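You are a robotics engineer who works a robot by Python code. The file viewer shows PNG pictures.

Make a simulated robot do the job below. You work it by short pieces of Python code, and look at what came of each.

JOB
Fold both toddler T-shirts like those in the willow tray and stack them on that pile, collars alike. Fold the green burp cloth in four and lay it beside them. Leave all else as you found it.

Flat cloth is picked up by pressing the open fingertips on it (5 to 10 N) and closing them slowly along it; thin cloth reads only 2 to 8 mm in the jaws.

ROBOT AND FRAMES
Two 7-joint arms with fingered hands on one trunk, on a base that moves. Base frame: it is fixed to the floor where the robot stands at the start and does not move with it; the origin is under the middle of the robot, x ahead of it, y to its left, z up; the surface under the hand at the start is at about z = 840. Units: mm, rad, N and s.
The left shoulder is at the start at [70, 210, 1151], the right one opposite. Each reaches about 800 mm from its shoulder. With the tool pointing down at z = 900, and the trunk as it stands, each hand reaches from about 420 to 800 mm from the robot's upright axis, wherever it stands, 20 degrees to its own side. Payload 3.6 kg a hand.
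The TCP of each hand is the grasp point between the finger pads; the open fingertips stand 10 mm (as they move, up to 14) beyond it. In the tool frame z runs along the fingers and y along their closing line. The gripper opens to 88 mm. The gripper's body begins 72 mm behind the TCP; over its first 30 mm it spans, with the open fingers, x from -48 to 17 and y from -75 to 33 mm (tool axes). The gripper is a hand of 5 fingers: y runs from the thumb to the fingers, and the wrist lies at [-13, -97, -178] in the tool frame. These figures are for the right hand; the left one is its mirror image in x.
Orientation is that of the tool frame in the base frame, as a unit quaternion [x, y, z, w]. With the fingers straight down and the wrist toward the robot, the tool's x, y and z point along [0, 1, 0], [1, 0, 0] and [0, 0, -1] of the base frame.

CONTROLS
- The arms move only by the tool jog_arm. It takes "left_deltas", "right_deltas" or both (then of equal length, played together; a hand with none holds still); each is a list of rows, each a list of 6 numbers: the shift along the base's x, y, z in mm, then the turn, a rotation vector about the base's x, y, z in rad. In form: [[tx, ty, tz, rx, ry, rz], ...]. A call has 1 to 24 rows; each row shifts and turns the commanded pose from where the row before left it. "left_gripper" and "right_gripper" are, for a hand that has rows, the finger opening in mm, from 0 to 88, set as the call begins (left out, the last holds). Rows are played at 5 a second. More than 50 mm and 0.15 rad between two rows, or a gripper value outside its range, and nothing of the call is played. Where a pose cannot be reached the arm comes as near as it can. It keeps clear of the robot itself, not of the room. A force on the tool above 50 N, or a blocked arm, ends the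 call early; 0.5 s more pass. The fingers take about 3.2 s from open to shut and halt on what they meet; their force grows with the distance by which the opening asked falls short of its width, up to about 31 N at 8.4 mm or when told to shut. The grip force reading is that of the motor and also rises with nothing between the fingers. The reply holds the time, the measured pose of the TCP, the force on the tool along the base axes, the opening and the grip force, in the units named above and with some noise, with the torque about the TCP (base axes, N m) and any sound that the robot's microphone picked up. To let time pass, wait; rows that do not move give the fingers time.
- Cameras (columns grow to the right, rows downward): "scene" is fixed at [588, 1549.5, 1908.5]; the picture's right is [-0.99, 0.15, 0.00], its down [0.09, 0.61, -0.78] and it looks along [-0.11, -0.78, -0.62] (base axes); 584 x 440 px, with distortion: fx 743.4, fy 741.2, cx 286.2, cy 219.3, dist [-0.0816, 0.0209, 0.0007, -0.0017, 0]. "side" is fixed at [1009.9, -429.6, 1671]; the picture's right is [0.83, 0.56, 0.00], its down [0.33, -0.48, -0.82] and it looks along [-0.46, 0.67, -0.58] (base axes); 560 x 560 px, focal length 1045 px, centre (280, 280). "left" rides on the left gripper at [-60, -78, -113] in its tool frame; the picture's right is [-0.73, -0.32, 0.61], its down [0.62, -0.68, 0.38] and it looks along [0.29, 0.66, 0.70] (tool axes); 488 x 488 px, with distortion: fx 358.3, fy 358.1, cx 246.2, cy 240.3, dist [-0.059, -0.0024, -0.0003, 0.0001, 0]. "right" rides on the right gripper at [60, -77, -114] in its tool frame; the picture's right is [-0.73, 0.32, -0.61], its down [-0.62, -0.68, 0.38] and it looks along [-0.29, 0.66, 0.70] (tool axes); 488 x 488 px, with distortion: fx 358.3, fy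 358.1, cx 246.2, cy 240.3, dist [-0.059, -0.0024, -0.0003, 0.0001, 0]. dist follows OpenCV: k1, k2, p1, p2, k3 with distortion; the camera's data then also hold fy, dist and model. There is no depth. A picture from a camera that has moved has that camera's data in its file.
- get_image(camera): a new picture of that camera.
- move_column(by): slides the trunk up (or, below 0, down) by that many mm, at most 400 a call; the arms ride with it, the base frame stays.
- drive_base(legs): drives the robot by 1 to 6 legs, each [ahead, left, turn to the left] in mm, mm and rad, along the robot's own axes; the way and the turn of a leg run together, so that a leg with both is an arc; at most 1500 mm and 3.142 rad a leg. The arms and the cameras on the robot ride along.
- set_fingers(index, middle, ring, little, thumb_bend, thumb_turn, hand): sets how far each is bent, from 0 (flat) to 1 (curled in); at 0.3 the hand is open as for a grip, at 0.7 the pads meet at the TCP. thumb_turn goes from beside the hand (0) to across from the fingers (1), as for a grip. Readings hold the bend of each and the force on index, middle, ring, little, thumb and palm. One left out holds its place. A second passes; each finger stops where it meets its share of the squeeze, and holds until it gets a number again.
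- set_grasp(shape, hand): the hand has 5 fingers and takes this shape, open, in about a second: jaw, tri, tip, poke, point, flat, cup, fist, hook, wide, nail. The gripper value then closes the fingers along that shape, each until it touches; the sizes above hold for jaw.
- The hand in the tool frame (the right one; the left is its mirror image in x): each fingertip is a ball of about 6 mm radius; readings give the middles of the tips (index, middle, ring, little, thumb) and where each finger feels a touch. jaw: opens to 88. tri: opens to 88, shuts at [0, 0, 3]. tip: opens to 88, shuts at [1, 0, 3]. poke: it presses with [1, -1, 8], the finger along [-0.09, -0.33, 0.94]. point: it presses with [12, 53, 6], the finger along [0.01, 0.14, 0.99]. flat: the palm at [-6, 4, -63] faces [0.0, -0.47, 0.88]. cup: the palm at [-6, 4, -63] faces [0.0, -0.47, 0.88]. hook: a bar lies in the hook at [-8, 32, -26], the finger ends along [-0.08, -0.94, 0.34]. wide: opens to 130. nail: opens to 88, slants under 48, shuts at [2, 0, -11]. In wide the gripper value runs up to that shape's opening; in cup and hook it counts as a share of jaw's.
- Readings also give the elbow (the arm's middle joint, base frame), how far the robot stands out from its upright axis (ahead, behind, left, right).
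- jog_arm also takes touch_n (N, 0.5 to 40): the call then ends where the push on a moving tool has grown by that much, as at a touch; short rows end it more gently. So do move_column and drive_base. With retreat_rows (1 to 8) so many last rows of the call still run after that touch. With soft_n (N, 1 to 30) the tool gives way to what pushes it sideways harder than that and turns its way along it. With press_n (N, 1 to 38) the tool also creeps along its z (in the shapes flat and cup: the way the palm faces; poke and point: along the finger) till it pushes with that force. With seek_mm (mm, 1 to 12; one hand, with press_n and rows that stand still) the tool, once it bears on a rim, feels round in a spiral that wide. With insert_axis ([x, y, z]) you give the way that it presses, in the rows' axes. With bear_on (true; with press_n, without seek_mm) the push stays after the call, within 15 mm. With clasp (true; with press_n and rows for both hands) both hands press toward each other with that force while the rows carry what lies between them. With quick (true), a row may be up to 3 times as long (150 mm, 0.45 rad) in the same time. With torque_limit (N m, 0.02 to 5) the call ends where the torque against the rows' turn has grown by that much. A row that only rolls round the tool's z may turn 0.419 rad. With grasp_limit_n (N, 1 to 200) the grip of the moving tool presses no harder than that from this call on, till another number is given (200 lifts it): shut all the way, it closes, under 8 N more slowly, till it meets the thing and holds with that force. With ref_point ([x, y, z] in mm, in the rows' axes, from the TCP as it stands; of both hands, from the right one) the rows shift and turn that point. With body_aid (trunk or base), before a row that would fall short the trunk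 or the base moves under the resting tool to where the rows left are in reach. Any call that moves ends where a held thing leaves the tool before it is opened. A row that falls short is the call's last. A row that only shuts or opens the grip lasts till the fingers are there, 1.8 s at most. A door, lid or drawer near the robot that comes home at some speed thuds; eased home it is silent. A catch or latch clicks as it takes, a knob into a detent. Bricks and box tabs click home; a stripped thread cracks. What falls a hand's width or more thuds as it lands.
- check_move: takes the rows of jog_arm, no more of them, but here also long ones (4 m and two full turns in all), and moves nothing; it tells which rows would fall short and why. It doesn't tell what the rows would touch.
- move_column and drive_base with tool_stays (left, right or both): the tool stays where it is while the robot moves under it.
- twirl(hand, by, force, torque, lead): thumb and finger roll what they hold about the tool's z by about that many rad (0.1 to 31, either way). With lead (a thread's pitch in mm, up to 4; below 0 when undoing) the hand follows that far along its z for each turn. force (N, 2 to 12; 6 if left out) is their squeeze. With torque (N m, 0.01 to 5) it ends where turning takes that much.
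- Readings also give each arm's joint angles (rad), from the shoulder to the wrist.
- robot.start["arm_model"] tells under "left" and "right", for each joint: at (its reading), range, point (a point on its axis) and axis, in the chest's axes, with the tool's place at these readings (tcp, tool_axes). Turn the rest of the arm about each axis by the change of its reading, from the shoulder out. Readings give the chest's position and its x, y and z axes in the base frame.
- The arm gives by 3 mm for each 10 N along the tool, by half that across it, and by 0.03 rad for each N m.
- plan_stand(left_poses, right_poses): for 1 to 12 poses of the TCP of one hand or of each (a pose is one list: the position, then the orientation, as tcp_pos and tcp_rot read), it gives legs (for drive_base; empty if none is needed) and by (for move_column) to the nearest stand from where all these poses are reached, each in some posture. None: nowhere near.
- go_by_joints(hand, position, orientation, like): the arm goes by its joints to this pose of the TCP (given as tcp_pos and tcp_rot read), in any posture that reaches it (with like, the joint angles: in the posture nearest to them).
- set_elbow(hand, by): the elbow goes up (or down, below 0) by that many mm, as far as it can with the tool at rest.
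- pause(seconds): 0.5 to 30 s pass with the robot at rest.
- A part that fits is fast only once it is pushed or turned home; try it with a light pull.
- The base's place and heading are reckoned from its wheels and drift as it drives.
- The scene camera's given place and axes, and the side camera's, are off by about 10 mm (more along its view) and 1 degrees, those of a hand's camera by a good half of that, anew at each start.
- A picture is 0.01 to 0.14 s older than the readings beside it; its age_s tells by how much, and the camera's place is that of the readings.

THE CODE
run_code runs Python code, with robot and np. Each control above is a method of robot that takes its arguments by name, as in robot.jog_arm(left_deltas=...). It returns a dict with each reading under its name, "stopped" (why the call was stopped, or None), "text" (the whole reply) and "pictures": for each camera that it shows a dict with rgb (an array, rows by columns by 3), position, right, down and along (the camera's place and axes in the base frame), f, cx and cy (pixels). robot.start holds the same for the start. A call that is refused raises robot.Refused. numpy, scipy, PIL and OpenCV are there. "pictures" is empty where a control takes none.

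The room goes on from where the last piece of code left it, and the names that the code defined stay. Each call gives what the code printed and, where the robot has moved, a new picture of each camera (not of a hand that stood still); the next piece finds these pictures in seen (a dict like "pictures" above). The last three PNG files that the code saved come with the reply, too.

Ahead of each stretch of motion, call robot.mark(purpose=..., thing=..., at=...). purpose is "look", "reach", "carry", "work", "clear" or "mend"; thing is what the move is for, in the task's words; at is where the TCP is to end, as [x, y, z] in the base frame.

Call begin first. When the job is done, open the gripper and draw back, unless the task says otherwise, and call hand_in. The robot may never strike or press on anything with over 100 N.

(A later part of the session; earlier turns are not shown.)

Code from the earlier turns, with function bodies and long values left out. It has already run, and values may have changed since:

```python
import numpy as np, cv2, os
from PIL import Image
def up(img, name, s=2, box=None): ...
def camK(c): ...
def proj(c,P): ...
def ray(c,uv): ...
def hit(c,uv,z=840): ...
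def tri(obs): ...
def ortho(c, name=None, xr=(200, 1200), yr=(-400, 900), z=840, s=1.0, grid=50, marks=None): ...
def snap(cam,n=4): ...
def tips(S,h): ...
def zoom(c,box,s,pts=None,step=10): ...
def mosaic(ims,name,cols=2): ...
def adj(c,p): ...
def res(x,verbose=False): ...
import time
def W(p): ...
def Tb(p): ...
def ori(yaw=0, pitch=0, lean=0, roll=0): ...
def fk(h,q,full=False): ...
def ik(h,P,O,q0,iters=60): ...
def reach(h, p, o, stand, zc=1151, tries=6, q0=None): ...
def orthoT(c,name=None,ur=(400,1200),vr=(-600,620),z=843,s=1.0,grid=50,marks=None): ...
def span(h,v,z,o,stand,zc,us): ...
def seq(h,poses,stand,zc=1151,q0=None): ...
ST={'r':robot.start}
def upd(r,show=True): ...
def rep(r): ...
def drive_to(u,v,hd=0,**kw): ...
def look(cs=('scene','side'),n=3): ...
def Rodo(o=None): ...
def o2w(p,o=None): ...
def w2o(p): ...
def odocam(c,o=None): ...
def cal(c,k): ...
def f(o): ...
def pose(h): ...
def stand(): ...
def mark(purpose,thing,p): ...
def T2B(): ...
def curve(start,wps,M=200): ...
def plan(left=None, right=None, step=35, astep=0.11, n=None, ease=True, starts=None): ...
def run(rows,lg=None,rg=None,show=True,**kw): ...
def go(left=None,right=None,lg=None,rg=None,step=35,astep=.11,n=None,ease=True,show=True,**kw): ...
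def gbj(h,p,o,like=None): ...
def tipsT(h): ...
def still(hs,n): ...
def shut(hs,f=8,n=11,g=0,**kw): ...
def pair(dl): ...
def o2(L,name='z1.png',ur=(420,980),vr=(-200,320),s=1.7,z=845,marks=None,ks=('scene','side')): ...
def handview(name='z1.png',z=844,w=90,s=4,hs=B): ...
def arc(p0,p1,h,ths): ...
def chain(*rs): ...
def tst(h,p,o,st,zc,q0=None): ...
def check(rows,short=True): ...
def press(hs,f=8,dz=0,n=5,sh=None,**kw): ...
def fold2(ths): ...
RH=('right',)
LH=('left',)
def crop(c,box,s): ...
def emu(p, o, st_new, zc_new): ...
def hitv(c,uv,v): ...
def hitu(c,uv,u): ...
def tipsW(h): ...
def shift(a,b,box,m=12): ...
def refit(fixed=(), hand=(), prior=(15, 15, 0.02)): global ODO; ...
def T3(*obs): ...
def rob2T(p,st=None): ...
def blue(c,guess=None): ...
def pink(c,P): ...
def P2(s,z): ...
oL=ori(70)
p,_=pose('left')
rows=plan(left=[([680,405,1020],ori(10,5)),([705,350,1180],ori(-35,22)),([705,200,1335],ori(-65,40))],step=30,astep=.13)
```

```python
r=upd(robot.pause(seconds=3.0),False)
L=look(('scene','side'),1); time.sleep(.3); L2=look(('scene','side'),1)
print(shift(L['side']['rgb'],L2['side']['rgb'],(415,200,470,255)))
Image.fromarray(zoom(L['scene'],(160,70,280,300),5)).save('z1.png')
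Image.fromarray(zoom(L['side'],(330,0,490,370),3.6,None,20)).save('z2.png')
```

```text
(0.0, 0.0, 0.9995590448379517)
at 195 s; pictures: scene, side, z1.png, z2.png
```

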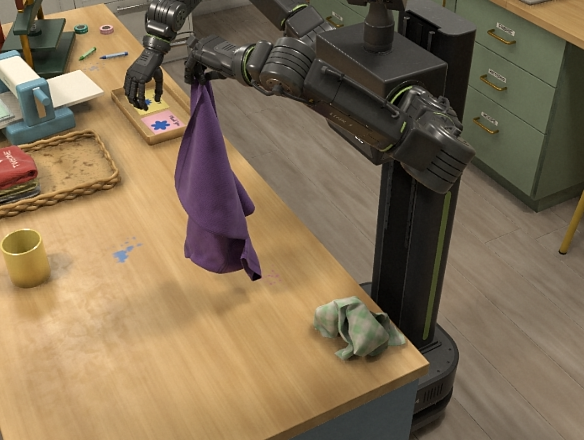

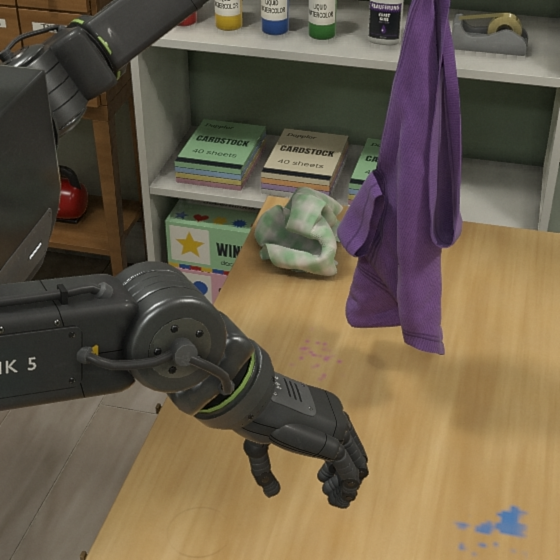

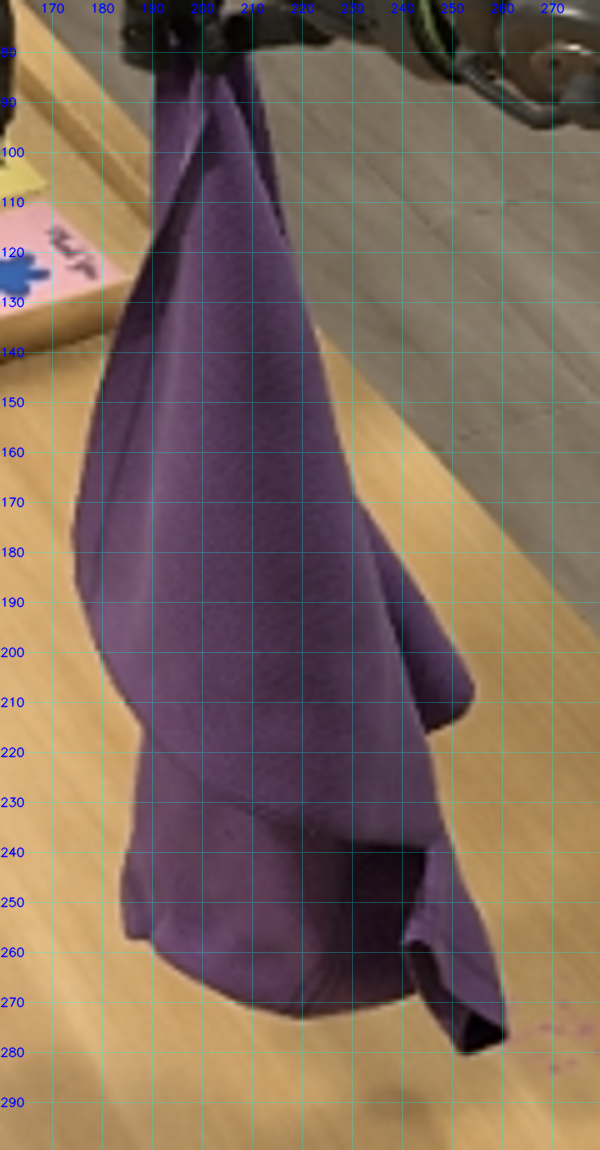

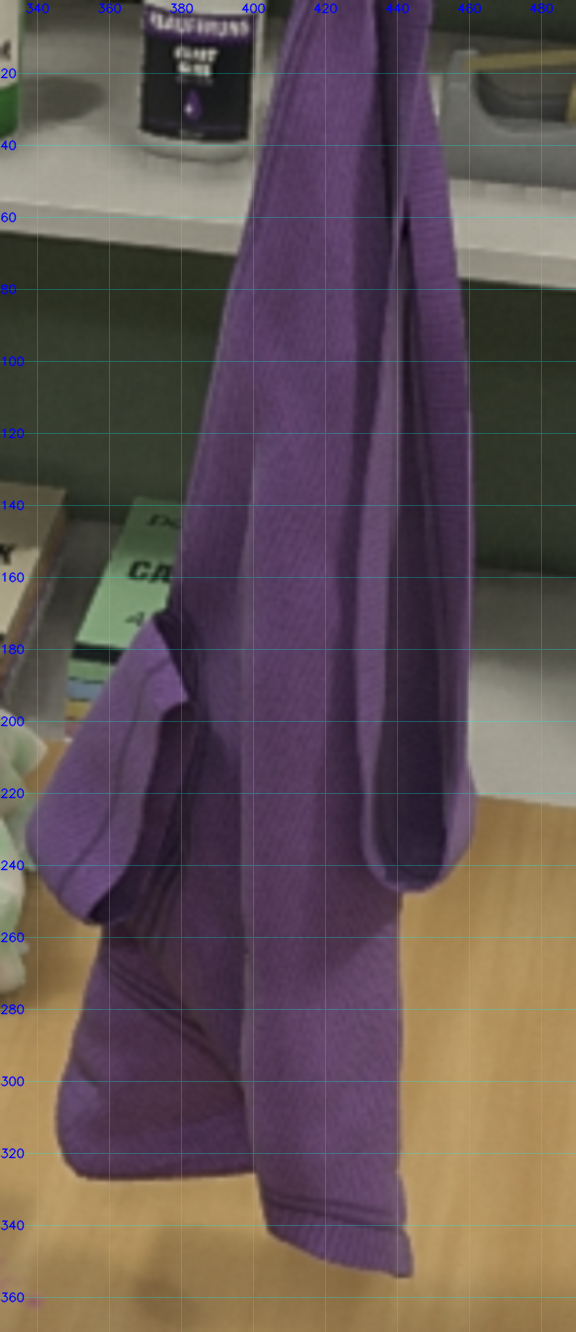

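```python
def epi(c1,uv,c2,vs):
    P=np.vstack([hitv(c1,[uv],v) for v in vs]); q=proj(c2,W(P)); 
    return P,q
vs=[160,180,200,220,240,260]
pts=[]
for uv in [(443,247),(461,225),(431,228),(461,140)]:
    P,q=epi(L['side'],uv,L['scene'],vs); print(uv,[ (p.round().tolist(),x.round().tolist()) for p,x in zip(P,q)]); pts+=list(q)
L=look(('scene','side'),6)
im=zoom(L['scene'],(160,130,240,240),10,pts); 
Image.fromarray(np.clip(im*1.5,0,255).astype(np.uint8)).save('z1.png')
im=zoom(L['side'],(405,170,485,270),10); Image.fromarray(np.clip(im*1.5,0,255).astype(np.uint8)).save('z2.png')
```

```text
(443, 247) [([738.0, 160.0, 1055.0], [187.0, 203.0]), ([737.0, 180.0, 1042.0], [192.0, 214.0]), ([736.0, 200.0, 1029.0], [197.0, 225.0]), ([735.0, 220.0, 1016.0], [202.0, 236.0]), ([735.0, 240.0, 1002.0], [208.0, 247.0]), ([734.0, 260.0, 989.0], [213.0, 258.0])]
(461, 225) [([754.0, 160.0, 1085.0], [177.0, 193.0]), ([753.0, 180.0, 1072.0], [182.0, 204.0]), ([753.0, 200.0, 1060.0], [188.0, 214.0]), ([752.0, 220.0, 1047.0], [193.0, 225.0]), ([752.0, 240.0, 1035.0], [198.0, 237.0]), ([751.0, 260.0, 1022.0], [203.0, 248.0])]
(431, 228) [([724.0, 160.0, 1077.0], [193.0, 191.0]), ([722.0, 180.0, 1064.0], [198.0, 202.0]), ([721.0, 200.0, 1051.0], [203.0, 213.0]), ([720.0, 220.0, 1038.0], [209.0, 224.0]), ([719.0, 240.0, 1026.0], [215.0, 235.0]), ([718.0, 260.0, 1013.0], [220.0, 246.0])]
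(461, 140) [([744.0, 160.0, 1182.0], [177.0, 148.0]), ([743.0, 180.0, 1171.0], [182.0, 158.0]), ([743.0, 200.0, 1161.0], [188.0, 168.0]), ([742.0, 220.0, 1150.0], [193.0, 178.0]), ([741.0, 240.0, 1140.0], [199.0, 189.0]), ([740.0, 260.0, 1130.0], [204.0, 199.0])]
at 195 s; pictures: z1.png, z2.png
```

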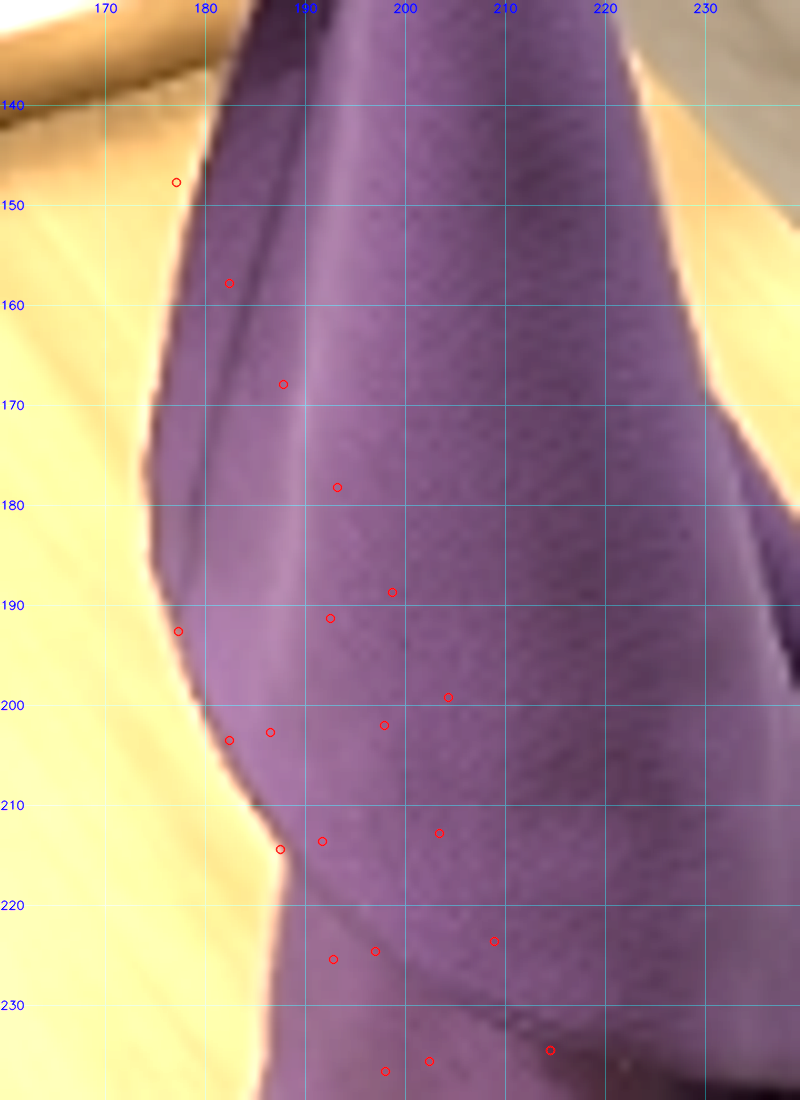

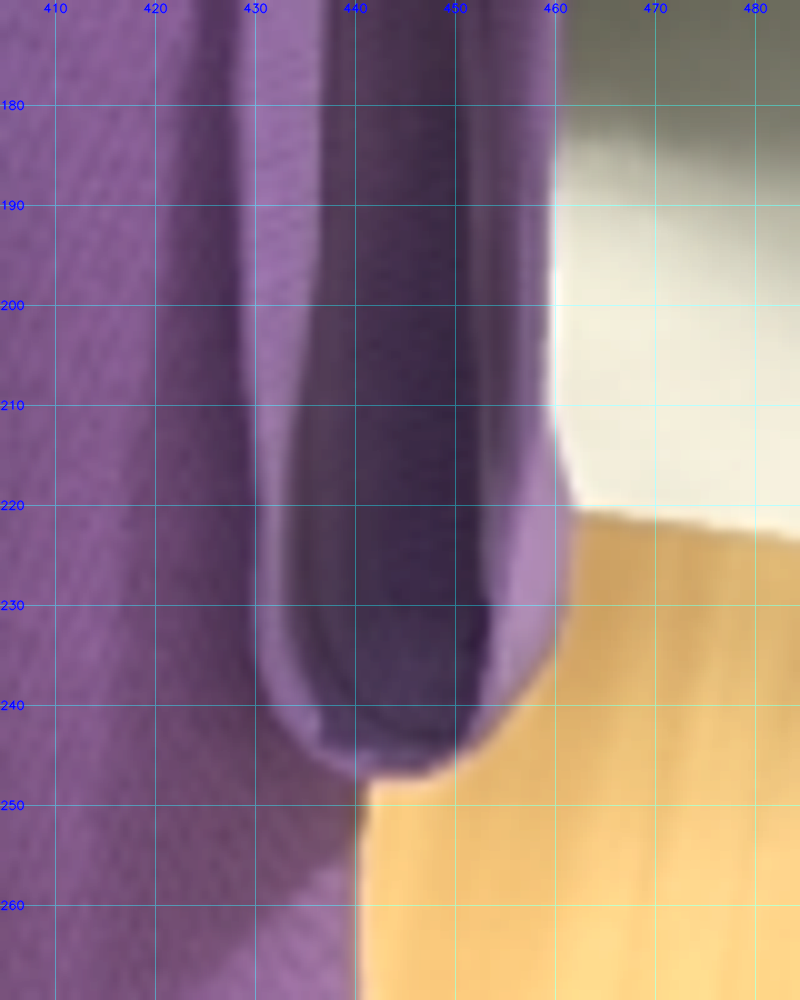

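```python
print('collar',T3((L['side'],(443,353)),(L['scene'],(186,257))),'cuff near',T3((L['side'],(338,235)),(L['scene'],(254,207))))
st=stand(); zc=ST['r']['chest position'][2]
oR=ori(0,0,68)
def jpath(h,p,o,like):
    st=stand(); zc=ST['r']['chest position'][2]
    c,qt,pts=reach(h,p,o,st,zc,q0=np.array(like)); print('err',round(c,1),qt.round(2))
    q0=np.array(ST['r'][h+'_joint angles'])
    for s in np.linspace(0,1,7):
        p_,o_,pts,_=fk(h,q0+(qt-q0)*s,True); f=lambda x: rob2T(x+[0,0,zc]).round()
        print('  ',round(s,2),f(p_),f(pts[3]),f(pts[5]),o_[:,2].round(2))
    return qt
qt=jpath('right',[748,10,1130],oR,[1.5,0.9,-1.2,1.6,0.3,-0.8,0.3])
seq('right',[([748,155,1076],oR),([720,20,1200],ori(10,10,35)),([650,-90,1270],ori(15,20,0)),([560,-90,1270],ori(25,10,0)),([880,-90,860],ori(15,0,0))],st,zc,qt)
```

```text
collar ([751.0, 155.0, 918.0], [0.4, 0.4]) cuff near ([618.0, 203.0, 1026.0], [1.3, 1.3])
err 0.0 [ 1.14  0.74 -0.82  1.85  1.28 -0.81  1.4 ]
   0.0 [ 662. -210. 1071.] [ 335. -421. 1280.] [ 580. -264. 1249.] [ 0.  0. -1.]
   0.17 [ 669. -277. 1083.] [ 289. -456. 1229.] [ 558. -341. 1241.] [ 0.1   0.22 -0.97]
   0.33 [ 678. -303. 1074.] [ 274. -472. 1162.] [ 549. -383. 1208.] [ 0.19  0.44 -0.88]
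   0.5 [ 701. -282. 1060.] [ 294. -469. 1096.] [ 564. -384. 1170.] [ 0.24  0.64 -0.72]
   0.67 [ 731. -216. 1062.] [ 343. -447. 1049.] [ 597. -343. 1147.] [ 0.22  0.8  -0.56]
   0.83 [ 752. -114. 1088.] [ 409. -408. 1031.] [ 633. -265. 1153.] [ 0.14  0.89 -0.43]
   1.0 [ 745.    7. 1130.] [ 475. -355. 1048.] [ 648. -163. 1185.] [ 0.01  0.93 -0.37]
   right [748, 155, 1076] err 0.1 q [ 1.12  0.38 -1.    1.74  0.81 -0.79  1.7 ] elbow [ 340. -303. 1019.]
   right [720, 20, 1200] err 0.6 q [ 1.62  0.65 -1.01  1.78  1.35 -1.21  1.14] elbow [ 325. -379. 1159.]
   right [650, -90, 1270] err 0.6 q [ 2.25  0.9  -1.41  1.98  1.47 -1.39  0.92] elbow [ 231. -434. 1269.]
   right [560, -90, 1270] err 0.0 q [ 2.54  0.97 -1.57  2.05  1.89 -1.39  0.78] elbow [ 179. -449. 1294.]
   right [880, -90, 860] err 0.7 q [ 1.59  0.41 -1.98  1.02  1.48 -0.65  0.52] elbow [ 361. -309. 1125.]
at 195 s; pictures: none, as the robot has not moved
```

```python
mark('reach','purple T-shirt',[746,152,1076])
r=gbj('right',[748,40,1115],oR,qt)
L=look(('right','scene','side'),2)
A_=W([739,130,1075]); 
Image.fromarray(np.clip(zoom(L['right'],(60,60,420,420),3,proj(L['right'],[A_,W([748,135,1093]),W([746,155,1076])]),20)*1.3,0,255).astype(np.uint8)).save('z1.png')
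```

```text
t 199.1 stopped: None stand [174.7  44.6   0.7] chest z 1134.7
  left [ 705.3  200.8 1334.9] y [ 0.32 -0.69  0.64] z [ 0.27 -0.58 -0.76] open 0.0 grip 31.2 F [-0.8  1.6  0.3] ff [0.1, 0.1, 0.1, 0.1, 0.0, 0.1] q [ 2.12  0.94 -1.47  1.42  2.53 -0.96 -0.58]
  right [ 748.6   40.1 1115.1] y [ 1.   -0.   -0.01] z [-0.    0.93 -0.37] open 31.2 grip 0.1 F [-0.9  2.3  0. ] ff [0.1, 0.1, 0.1, 0.0, 0.1, 0.0] q [ 1.65  0.81 -1.56  1.86  1.2  -0.4   1.8 ]
at 199 s; pictures: scene, right, side, z1.png
```

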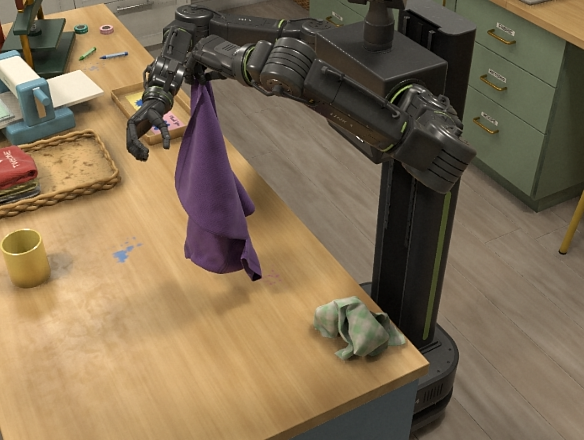

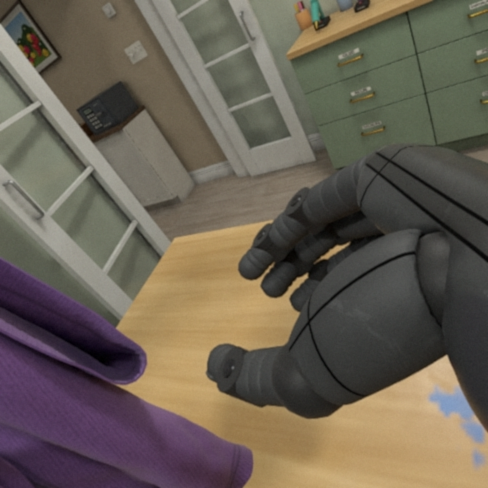

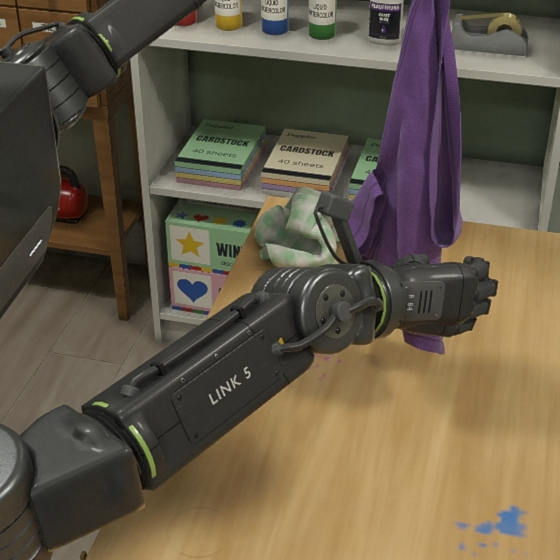

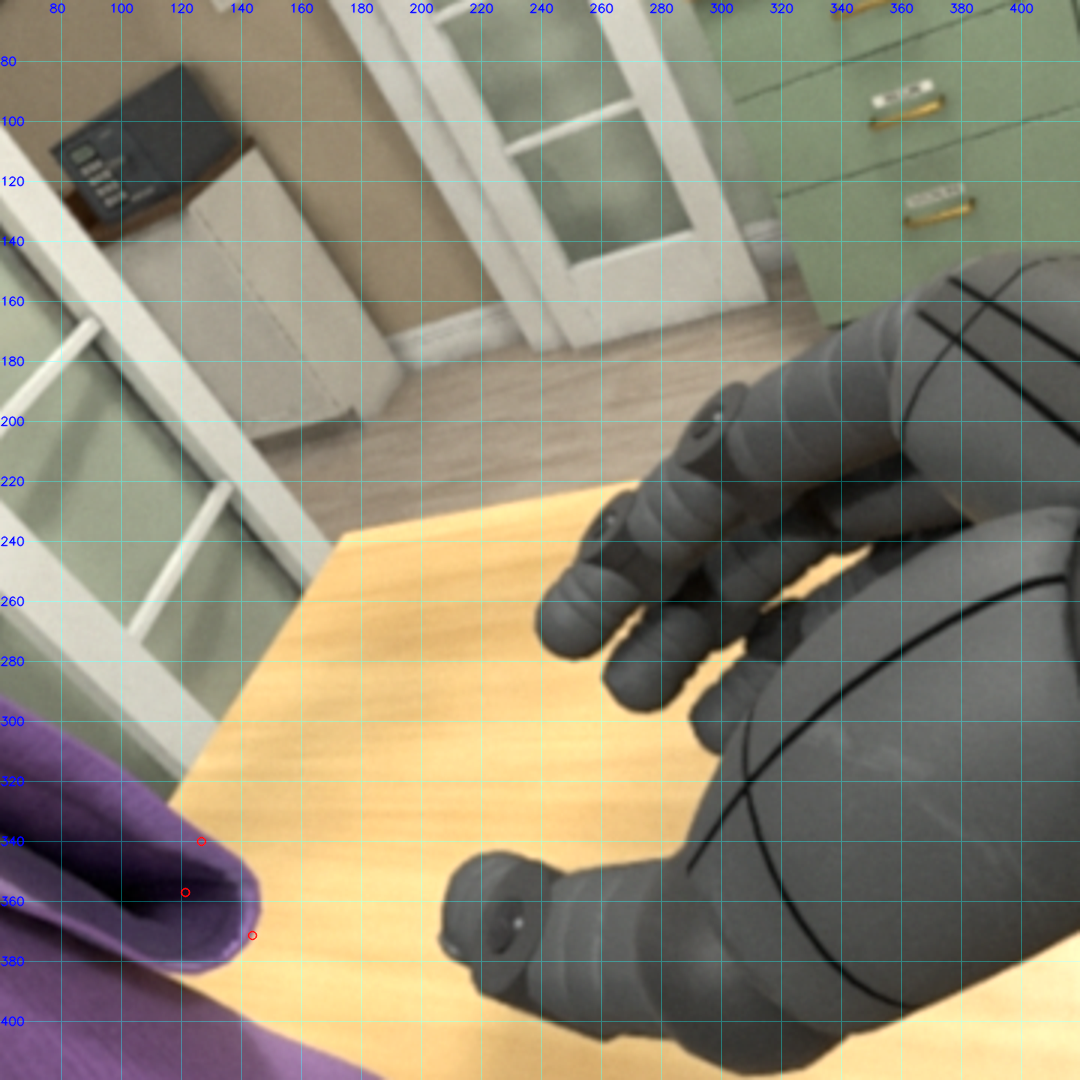

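```python
print('bottom',T3((L['right'],(140,375)),(L['side'],(443,247))),'near edge',T3((L['right'],(112,381)),(L['side'],(432,230))),'far edge',T3((L['right'],(135,346)),(L['side'],(453,232))))
print('collar',T3((L['right'],(253,455)),(L['side'],(443,353))))
im=zoom(L['right'],(0,250,260,488),5,None,20); Image.fromarray(np.clip(im*1.4,0,255).astype(np.uint8)).save('z1.png')
# body fold: far silhouette in the right picture against the same edge in the side picture
for uv in [(150,404),(200,428),(120,387)]:
    print(uv,[(hitv(L['right'],[uv],v)[0].round().tolist(),proj(L['side'],W(hitv(L['right'],[uv],v)))[0].round().tolist()) for v in (140,160,180,200)])
```

```text
bottom ([739.0, 138.0, 1069.0], [0.0, 0.0]) near edge ([726.0, 136.0, 1088.0], [1.3, 1.3]) far edge ([747.0, 132.0, 1091.0], [2.0, 2.0])
collar ([748.0, 133.0, 932.0], [4.0, 4.0])
(150, 404) [([730.0, 140.0, 1050.0], [433.0, 261.0]), ([736.0, 160.0, 1032.0], [439.0, 265.0]), ([742.0, 180.0, 1014.0], [445.0, 269.0]), ([748.0, 200.0, 995.0], [451.0, 273.0])]
(200, 428) [([738.0, 140.0, 996.0], [436.0, 303.0]), ([745.0, 160.0, 972.0], [443.0, 311.0]), ([752.0, 180.0, 948.0], [449.0, 318.0]), ([759.0, 200.0, 924.0], [455.0, 325.0])]
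(120, 387) [([727.0, 140.0, 1077.0], [432.0, 239.0]), ([733.0, 160.0, 1061.0], [439.0, 241.0]), ([739.0, 180.0, 1046.0], [445.0, 244.0]), ([744.0, 200.0, 1031.0], [451.0, 246.0])]
at 199 s; pictures: z1.png
```

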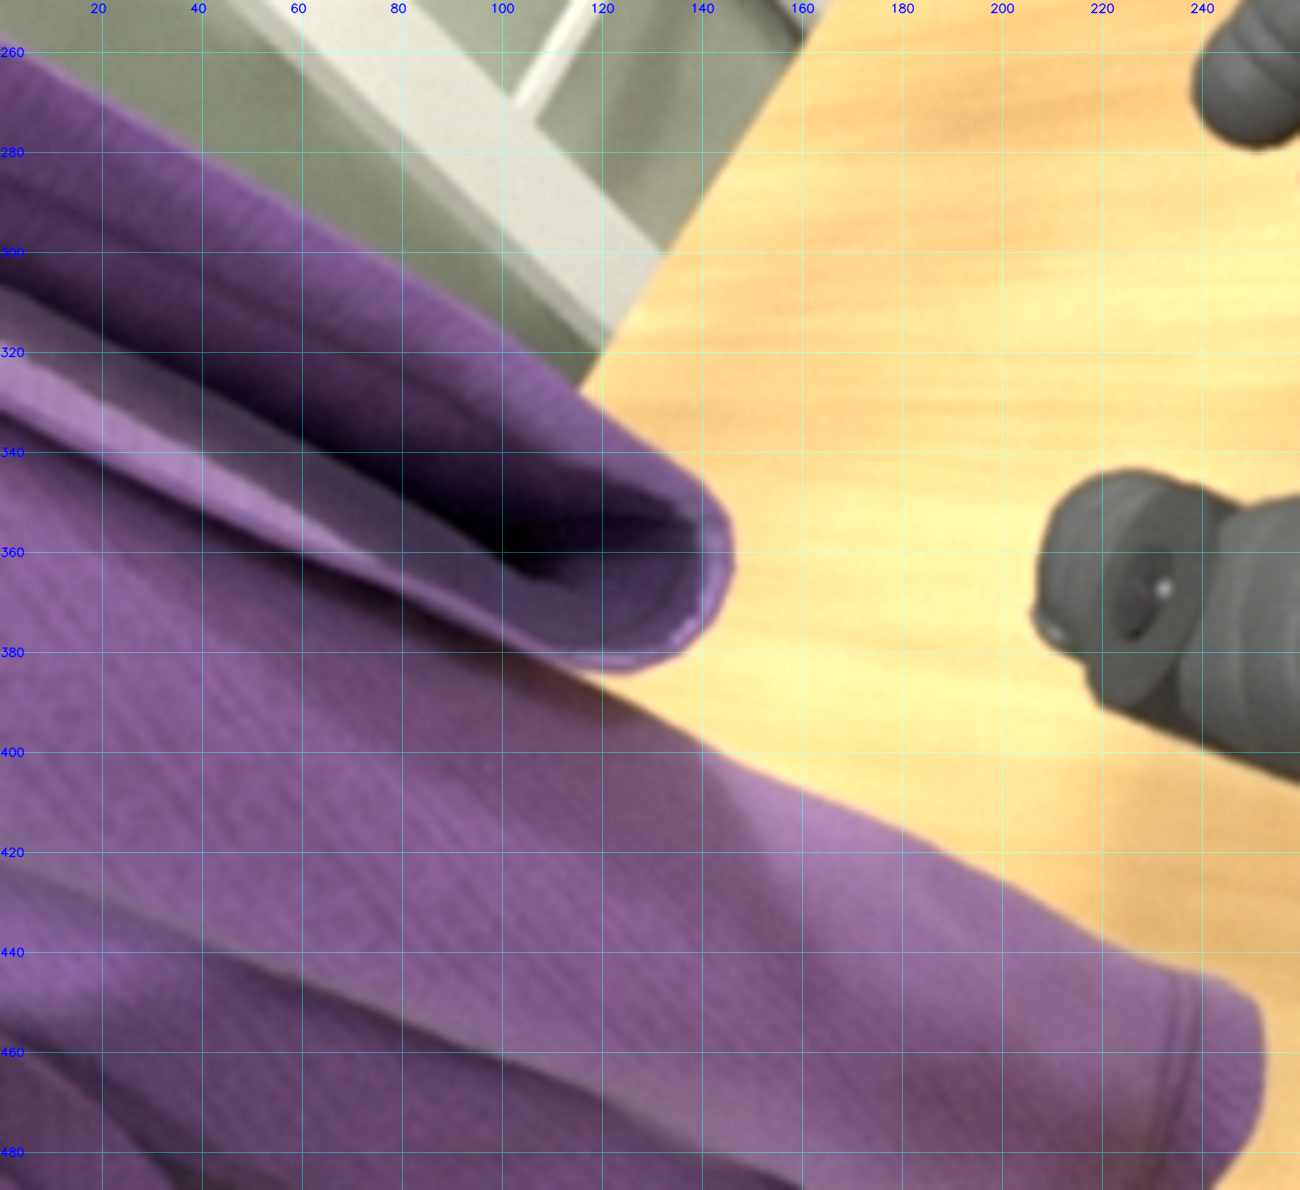

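```python
r=go(right=[([747,115,1088],oR),([747,148,1078],oR),([756,159,1075],oR)],step=14,rg=44)
L=look(('right',),1); up(L['right']['rgb'],'z1.png',3,(100,170,400,470))
```

```text
t 202.2 stopped: None stand [174.7  44.6   0.7] chest z 1132.1
  left [ 705.4  201.5 1334.9] y [ 0.32 -0.69  0.64] z [ 0.27 -0.58 -0.76] open 0.0 grip 30.9 F [-0.6  1.3  0.5] ff [0.0, 0.0, 0.0, 0.0, 0.0, 0.1] q [ 2.12  0.93 -1.47  1.41  2.53 -0.97 -0.58]
  right [ 755.4  159.7 1074.8] y [ 1. -0.  0.] z [ 0.    0.93 -0.37] open 43.7 grip 0.0 F [-1.6  3.1  0.2] ff [0.0, 0.0, 0.0, 0.0, 0.0, 0.0] q [ 1.48  0.46 -1.46  1.71  0.74 -0.52  2.12]
at 203 s; pictures: scene, right, side, z1.png
```

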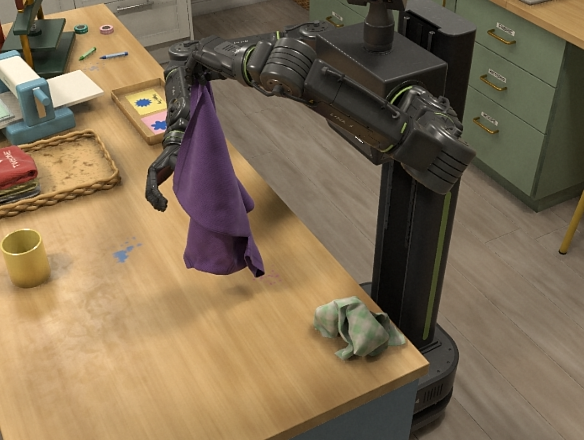

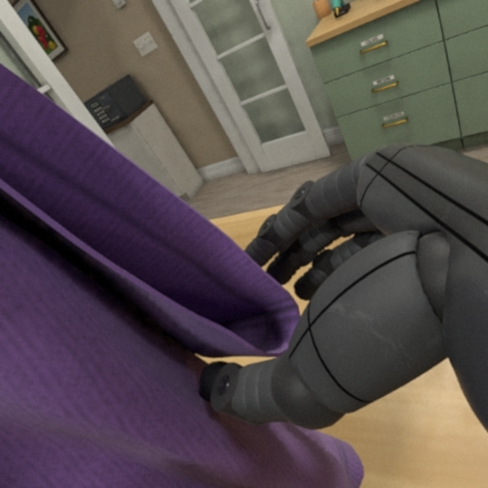

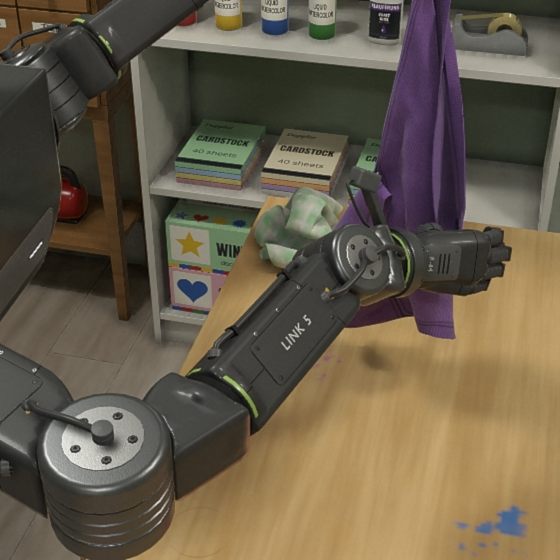

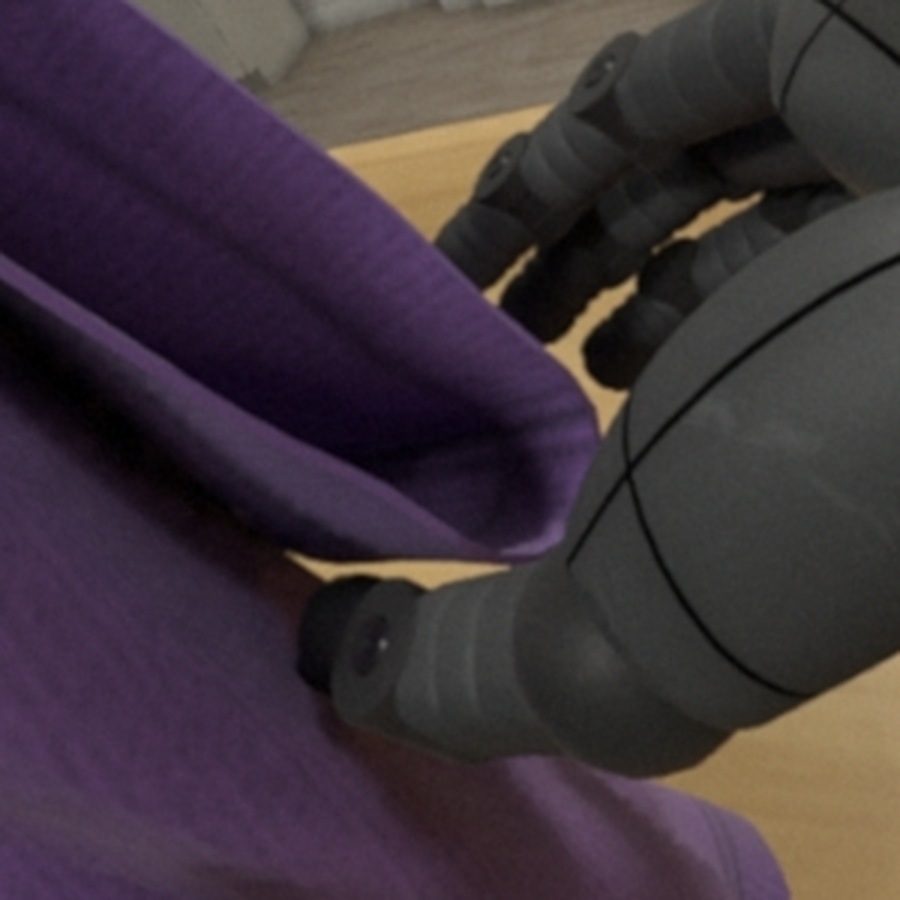

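```python
r=shut(RH,0,9,grasp_limit_n=200)
mark('work','purple T-shirt',[720,-30,1290])
rows=plan(left=[([705,200,1325],ori(-62,38))],right=[([745,70,1130],ori(3,3,52))],step=22)
r=run(rows)
```

```text
t 207.4 stopped: None stand [174.7  44.6   0.7] chest z 1132.1
  left [ 705.3  201.4 1334.9] y [ 0.32 -0.69  0.64] z [ 0.27 -0.58 -0.76] open 0.0 grip 31.2 F [-0.7  1.1  0.5] ff [0.0, 0.0, 0.0, 0.0, 0.0, 0.0] q [ 2.12  0.93 -1.47  1.41  2.53 -0.97 -0.58]
  right [ 755.5  159.7 1074.8] y [ 1. -0.  0.] z [ 0.    0.93 -0.37] open 0.0 grip 31.1 F [-1.3  3.1  0.6] ff [0.0, 0.0, 0.0, 0.0, 0.0, 0.0] q [ 1.48  0.46 -1.46  1.71  0.74 -0.52  2.12]
t 210.3 stopped: None stand [174.7  44.6   0.7] chest z 1131.9
  left [ 704.2  198.6 1325.5] y [ 0.37 -0.7   0.61] z [ 0.29 -0.54 -0.79] open 0.0 grip 31.0 F [-0.4  1.1  0.5] ff [0.1, 0.0, 0.0, 0.0, 0.0, 0.1] q [ 2.15  0.94 -1.5   1.46  2.46 -0.94 -0.5 ]
  right [ 744.9   69.3 1130.5] y [1.   0.06 0.05] z [-0.01  0.79 -0.62] open 0.0 grip 31.4 F [-1.7  2.9  0. ] ff [0.0, 0.0, 0.0, 0.0, 0.0, 0.0] q [ 1.83  0.67 -1.6   1.79  1.35 -0.63  1.6 ]
at 210 s; pictures: scene, right, left, side
```

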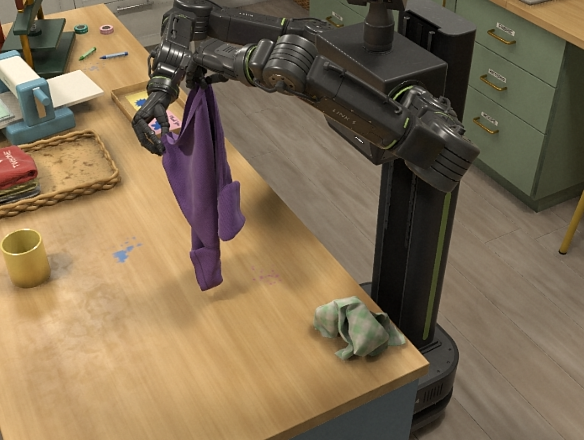

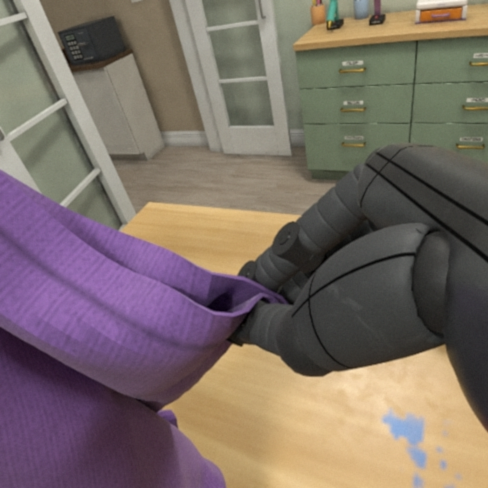

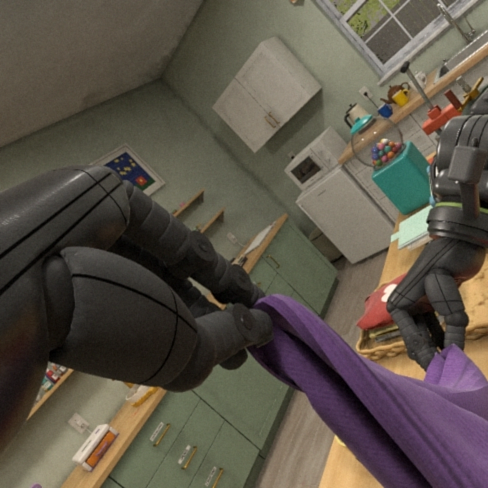

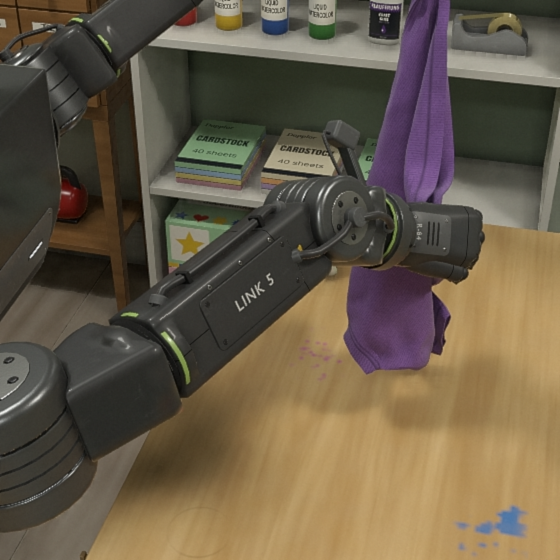

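```python
rows=plan(left=[([690,200,1305],ori(-65,35)),([660,200,1285],ori(-70,32))],right=[([712,-25,1205],ori(10,10,28)),([660,-60,1285],ori(18,18,5))],step=24,astep=.09)
if check(rows):
    r=run(rows); time.sleep(2)
    L=look(('scene','side'),1)
    mosaic([crop(L['scene'],(100,20,330,300),3.2),crop(L['side'],(200,0,560,440),2.05)],'z1.png')
```

```text
rows 13 every row is in reach
t 214.7 stopped: None stand [174.7  44.6   0.7] chest z 1131.3
  left [ 659.5  199.1 1284.9] y [ 0.29 -0.79  0.53] z [ 0.18 -0.5  -0.85] open 0.0 grip 31.1 F [-1.1  0.1  0.9] ff [0.0, 0.0, 0.0, 0.0, 0.0, 0.0] q [ 2.1   1.03 -1.47  1.6   2.5  -1.04 -0.55]
  right [ 659.8  -59.9 1284.1] y [0.9  0.3  0.31] z [ 0.27  0.18 -0.95] open 0.0 grip 31.1 F [0.  1.5 0.2] ff [0.0, 0.1, 0.1, 0.1, 0.1, 0.0] q [ 2.37  0.82 -1.56  1.87  1.63 -1.24  0.89]
at 217 s; pictures: scene, right, left, side, z1.png
```

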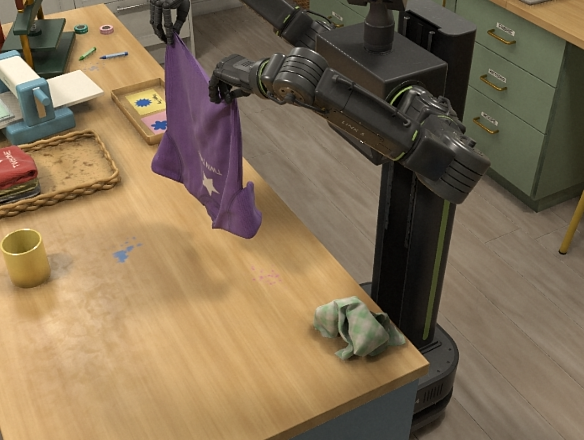

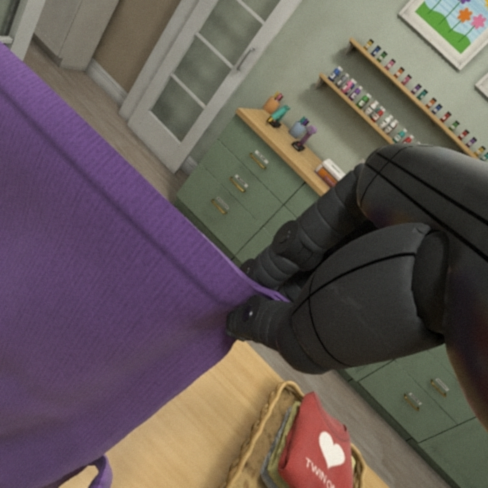

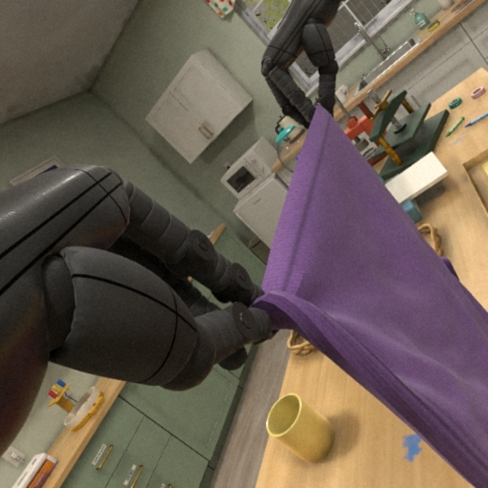

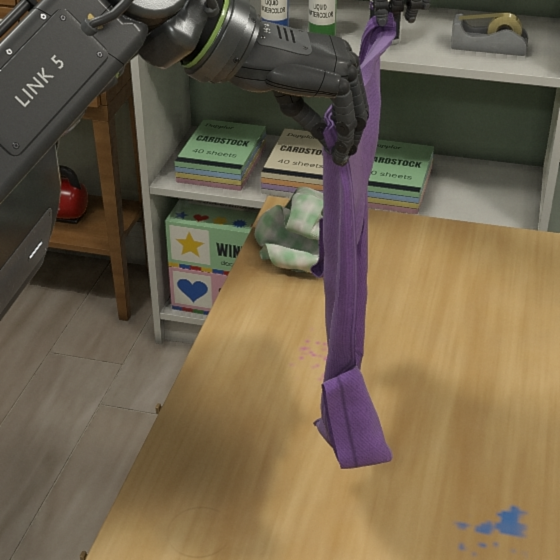

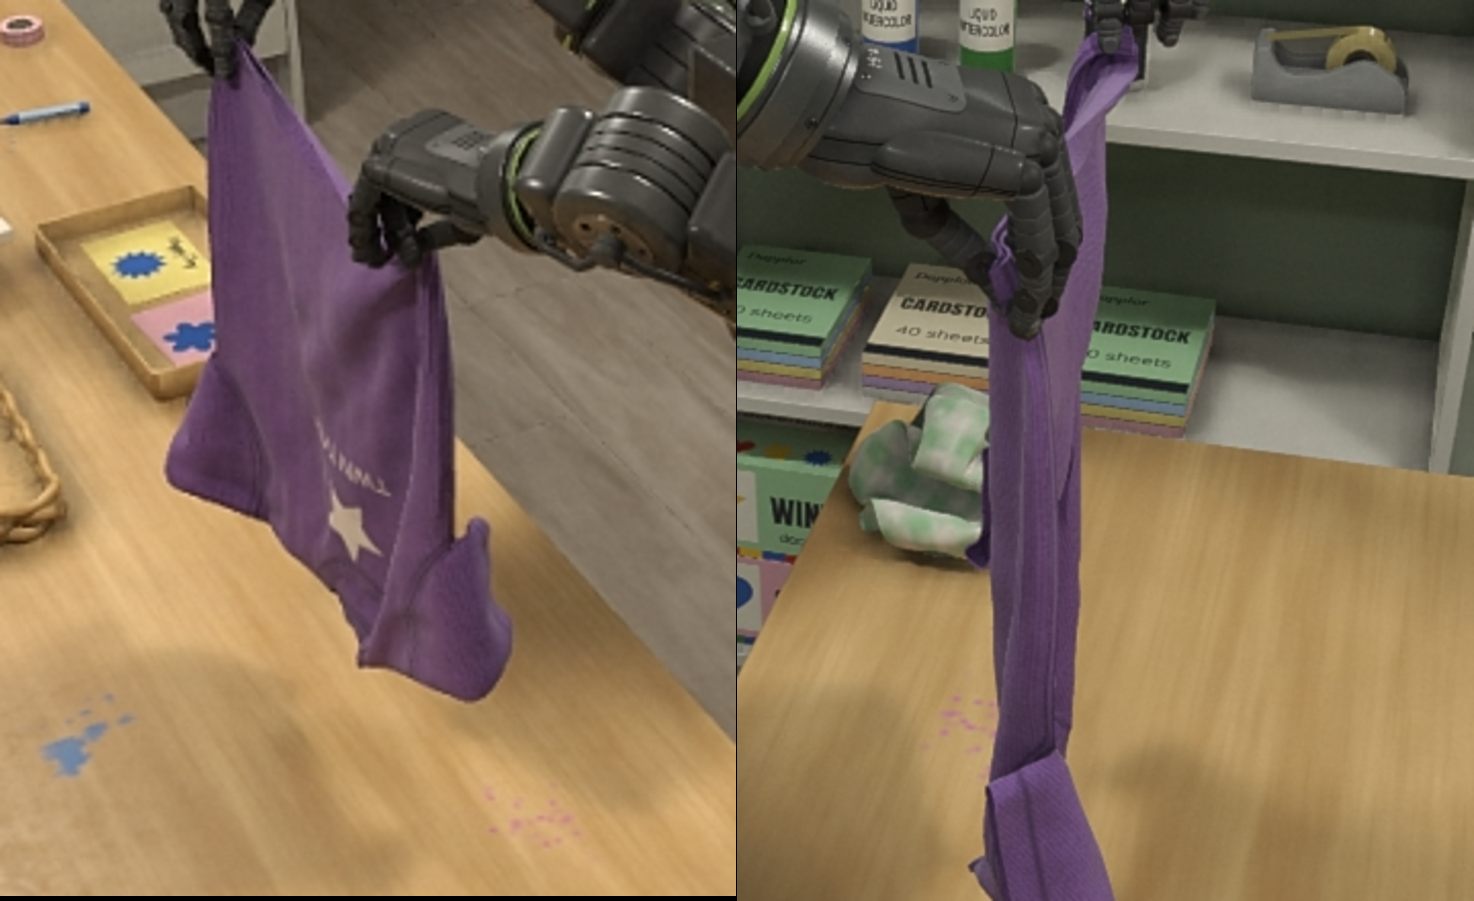

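```python
L=look(('scene','side'),2)
print('R cuff',T3((L['side'],(391,461)),(L['scene'],(152,168))),'colL',hitu(L['scene'],[(213,228)],660).round(),'L sleeve',hitu(L['scene'],[(250,238),(250,183)],645).round(),'colR',hitu(L['scene'],[(199,203)],640).round())
def lay(us,zs,vL=200,vR=-60):
    n=len(us); f=np.linspace(0,1,n)
    return dict(left=[([u,vL,z],ori(-70+8*t,25-5*t,8*t)) for u,z,t in zip(us,zs,f)],right=[([u,vR,z],ori(35-20*t,10-10*t,0)) for u,z,t in zip(us,zs,f)])
for u0 in (470,490,510):
    print(u0); check(plan(**lay([u0,u0+25,620,760,885],[1265,1235,1130,990,865]),step=30))
```

```text
R cuff ([722.0, -87.0, 981.0], [1.4, 1.4]) colL [[660.  89. 910.]] L sleeve [[ 645.  237.  984.]
 [ 645.  248. 1123.]] colR [[640. -32. 890.]]
470
rows 29 every row is in reach
490
rows 28 every row is in reach
510
rows 27 every row is in reach
at 217 s; pictures: scene, side
```

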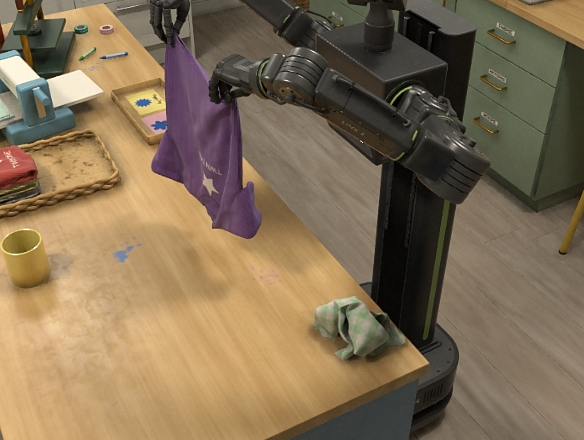

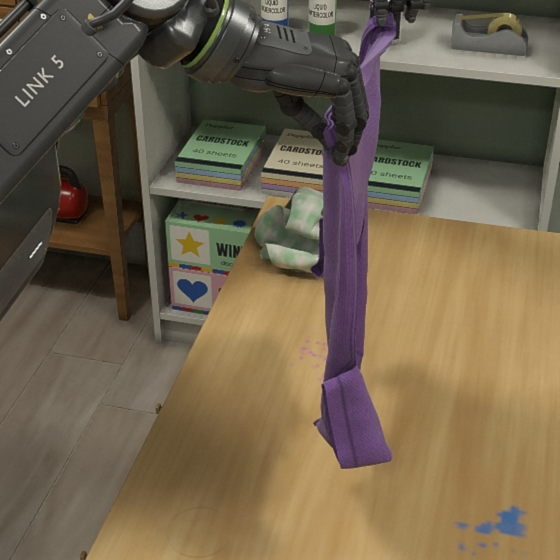

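```python
mark('work','purple T-shirt',[885,-60,866])
w=lay([470,500,620,760,885],[1252,1215,1112,985,868])
r=go(left=w['left'][:1],right=w['right'][:1],step=22,show=False)
r=go(left=w['left'][1:],right=w['right'][1:],step=28)
L=look(('scene','side'),3)
o2(L,ur=(420,950),vr=(-200,340),s=1.7,z=846)
```

```text
t 225.6 stopped: None stand [174.6  44.6   0.7] chest z 1131.4
  left [885.  200.2 867.5] y [ 0.45 -0.83  0.34] z [ 0.28 -0.23 -0.93] open 0.0 grip 31.6 F [ 0.  -1.   0.6] ff [0.0, 0.0, 0.1, 0.0, 0.0, 0.0] q [ 1.32  0.51 -1.49  0.8   2.35 -0.72 -1.32]
  right [884.3 -60.2 867.4] y [0.96 0.27 0.  ] z [ 0. -0. -1.] open 0.0 grip 31.0 F [-0.4  1.2  0.1] ff [0.0, 0.0, 0.0, 0.0, 0.0, 0.0] q [ 1.59  0.34 -1.95  1.    1.44 -0.68  0.57]
at 226 s; pictures: scene, right, left, side, z1.png
```

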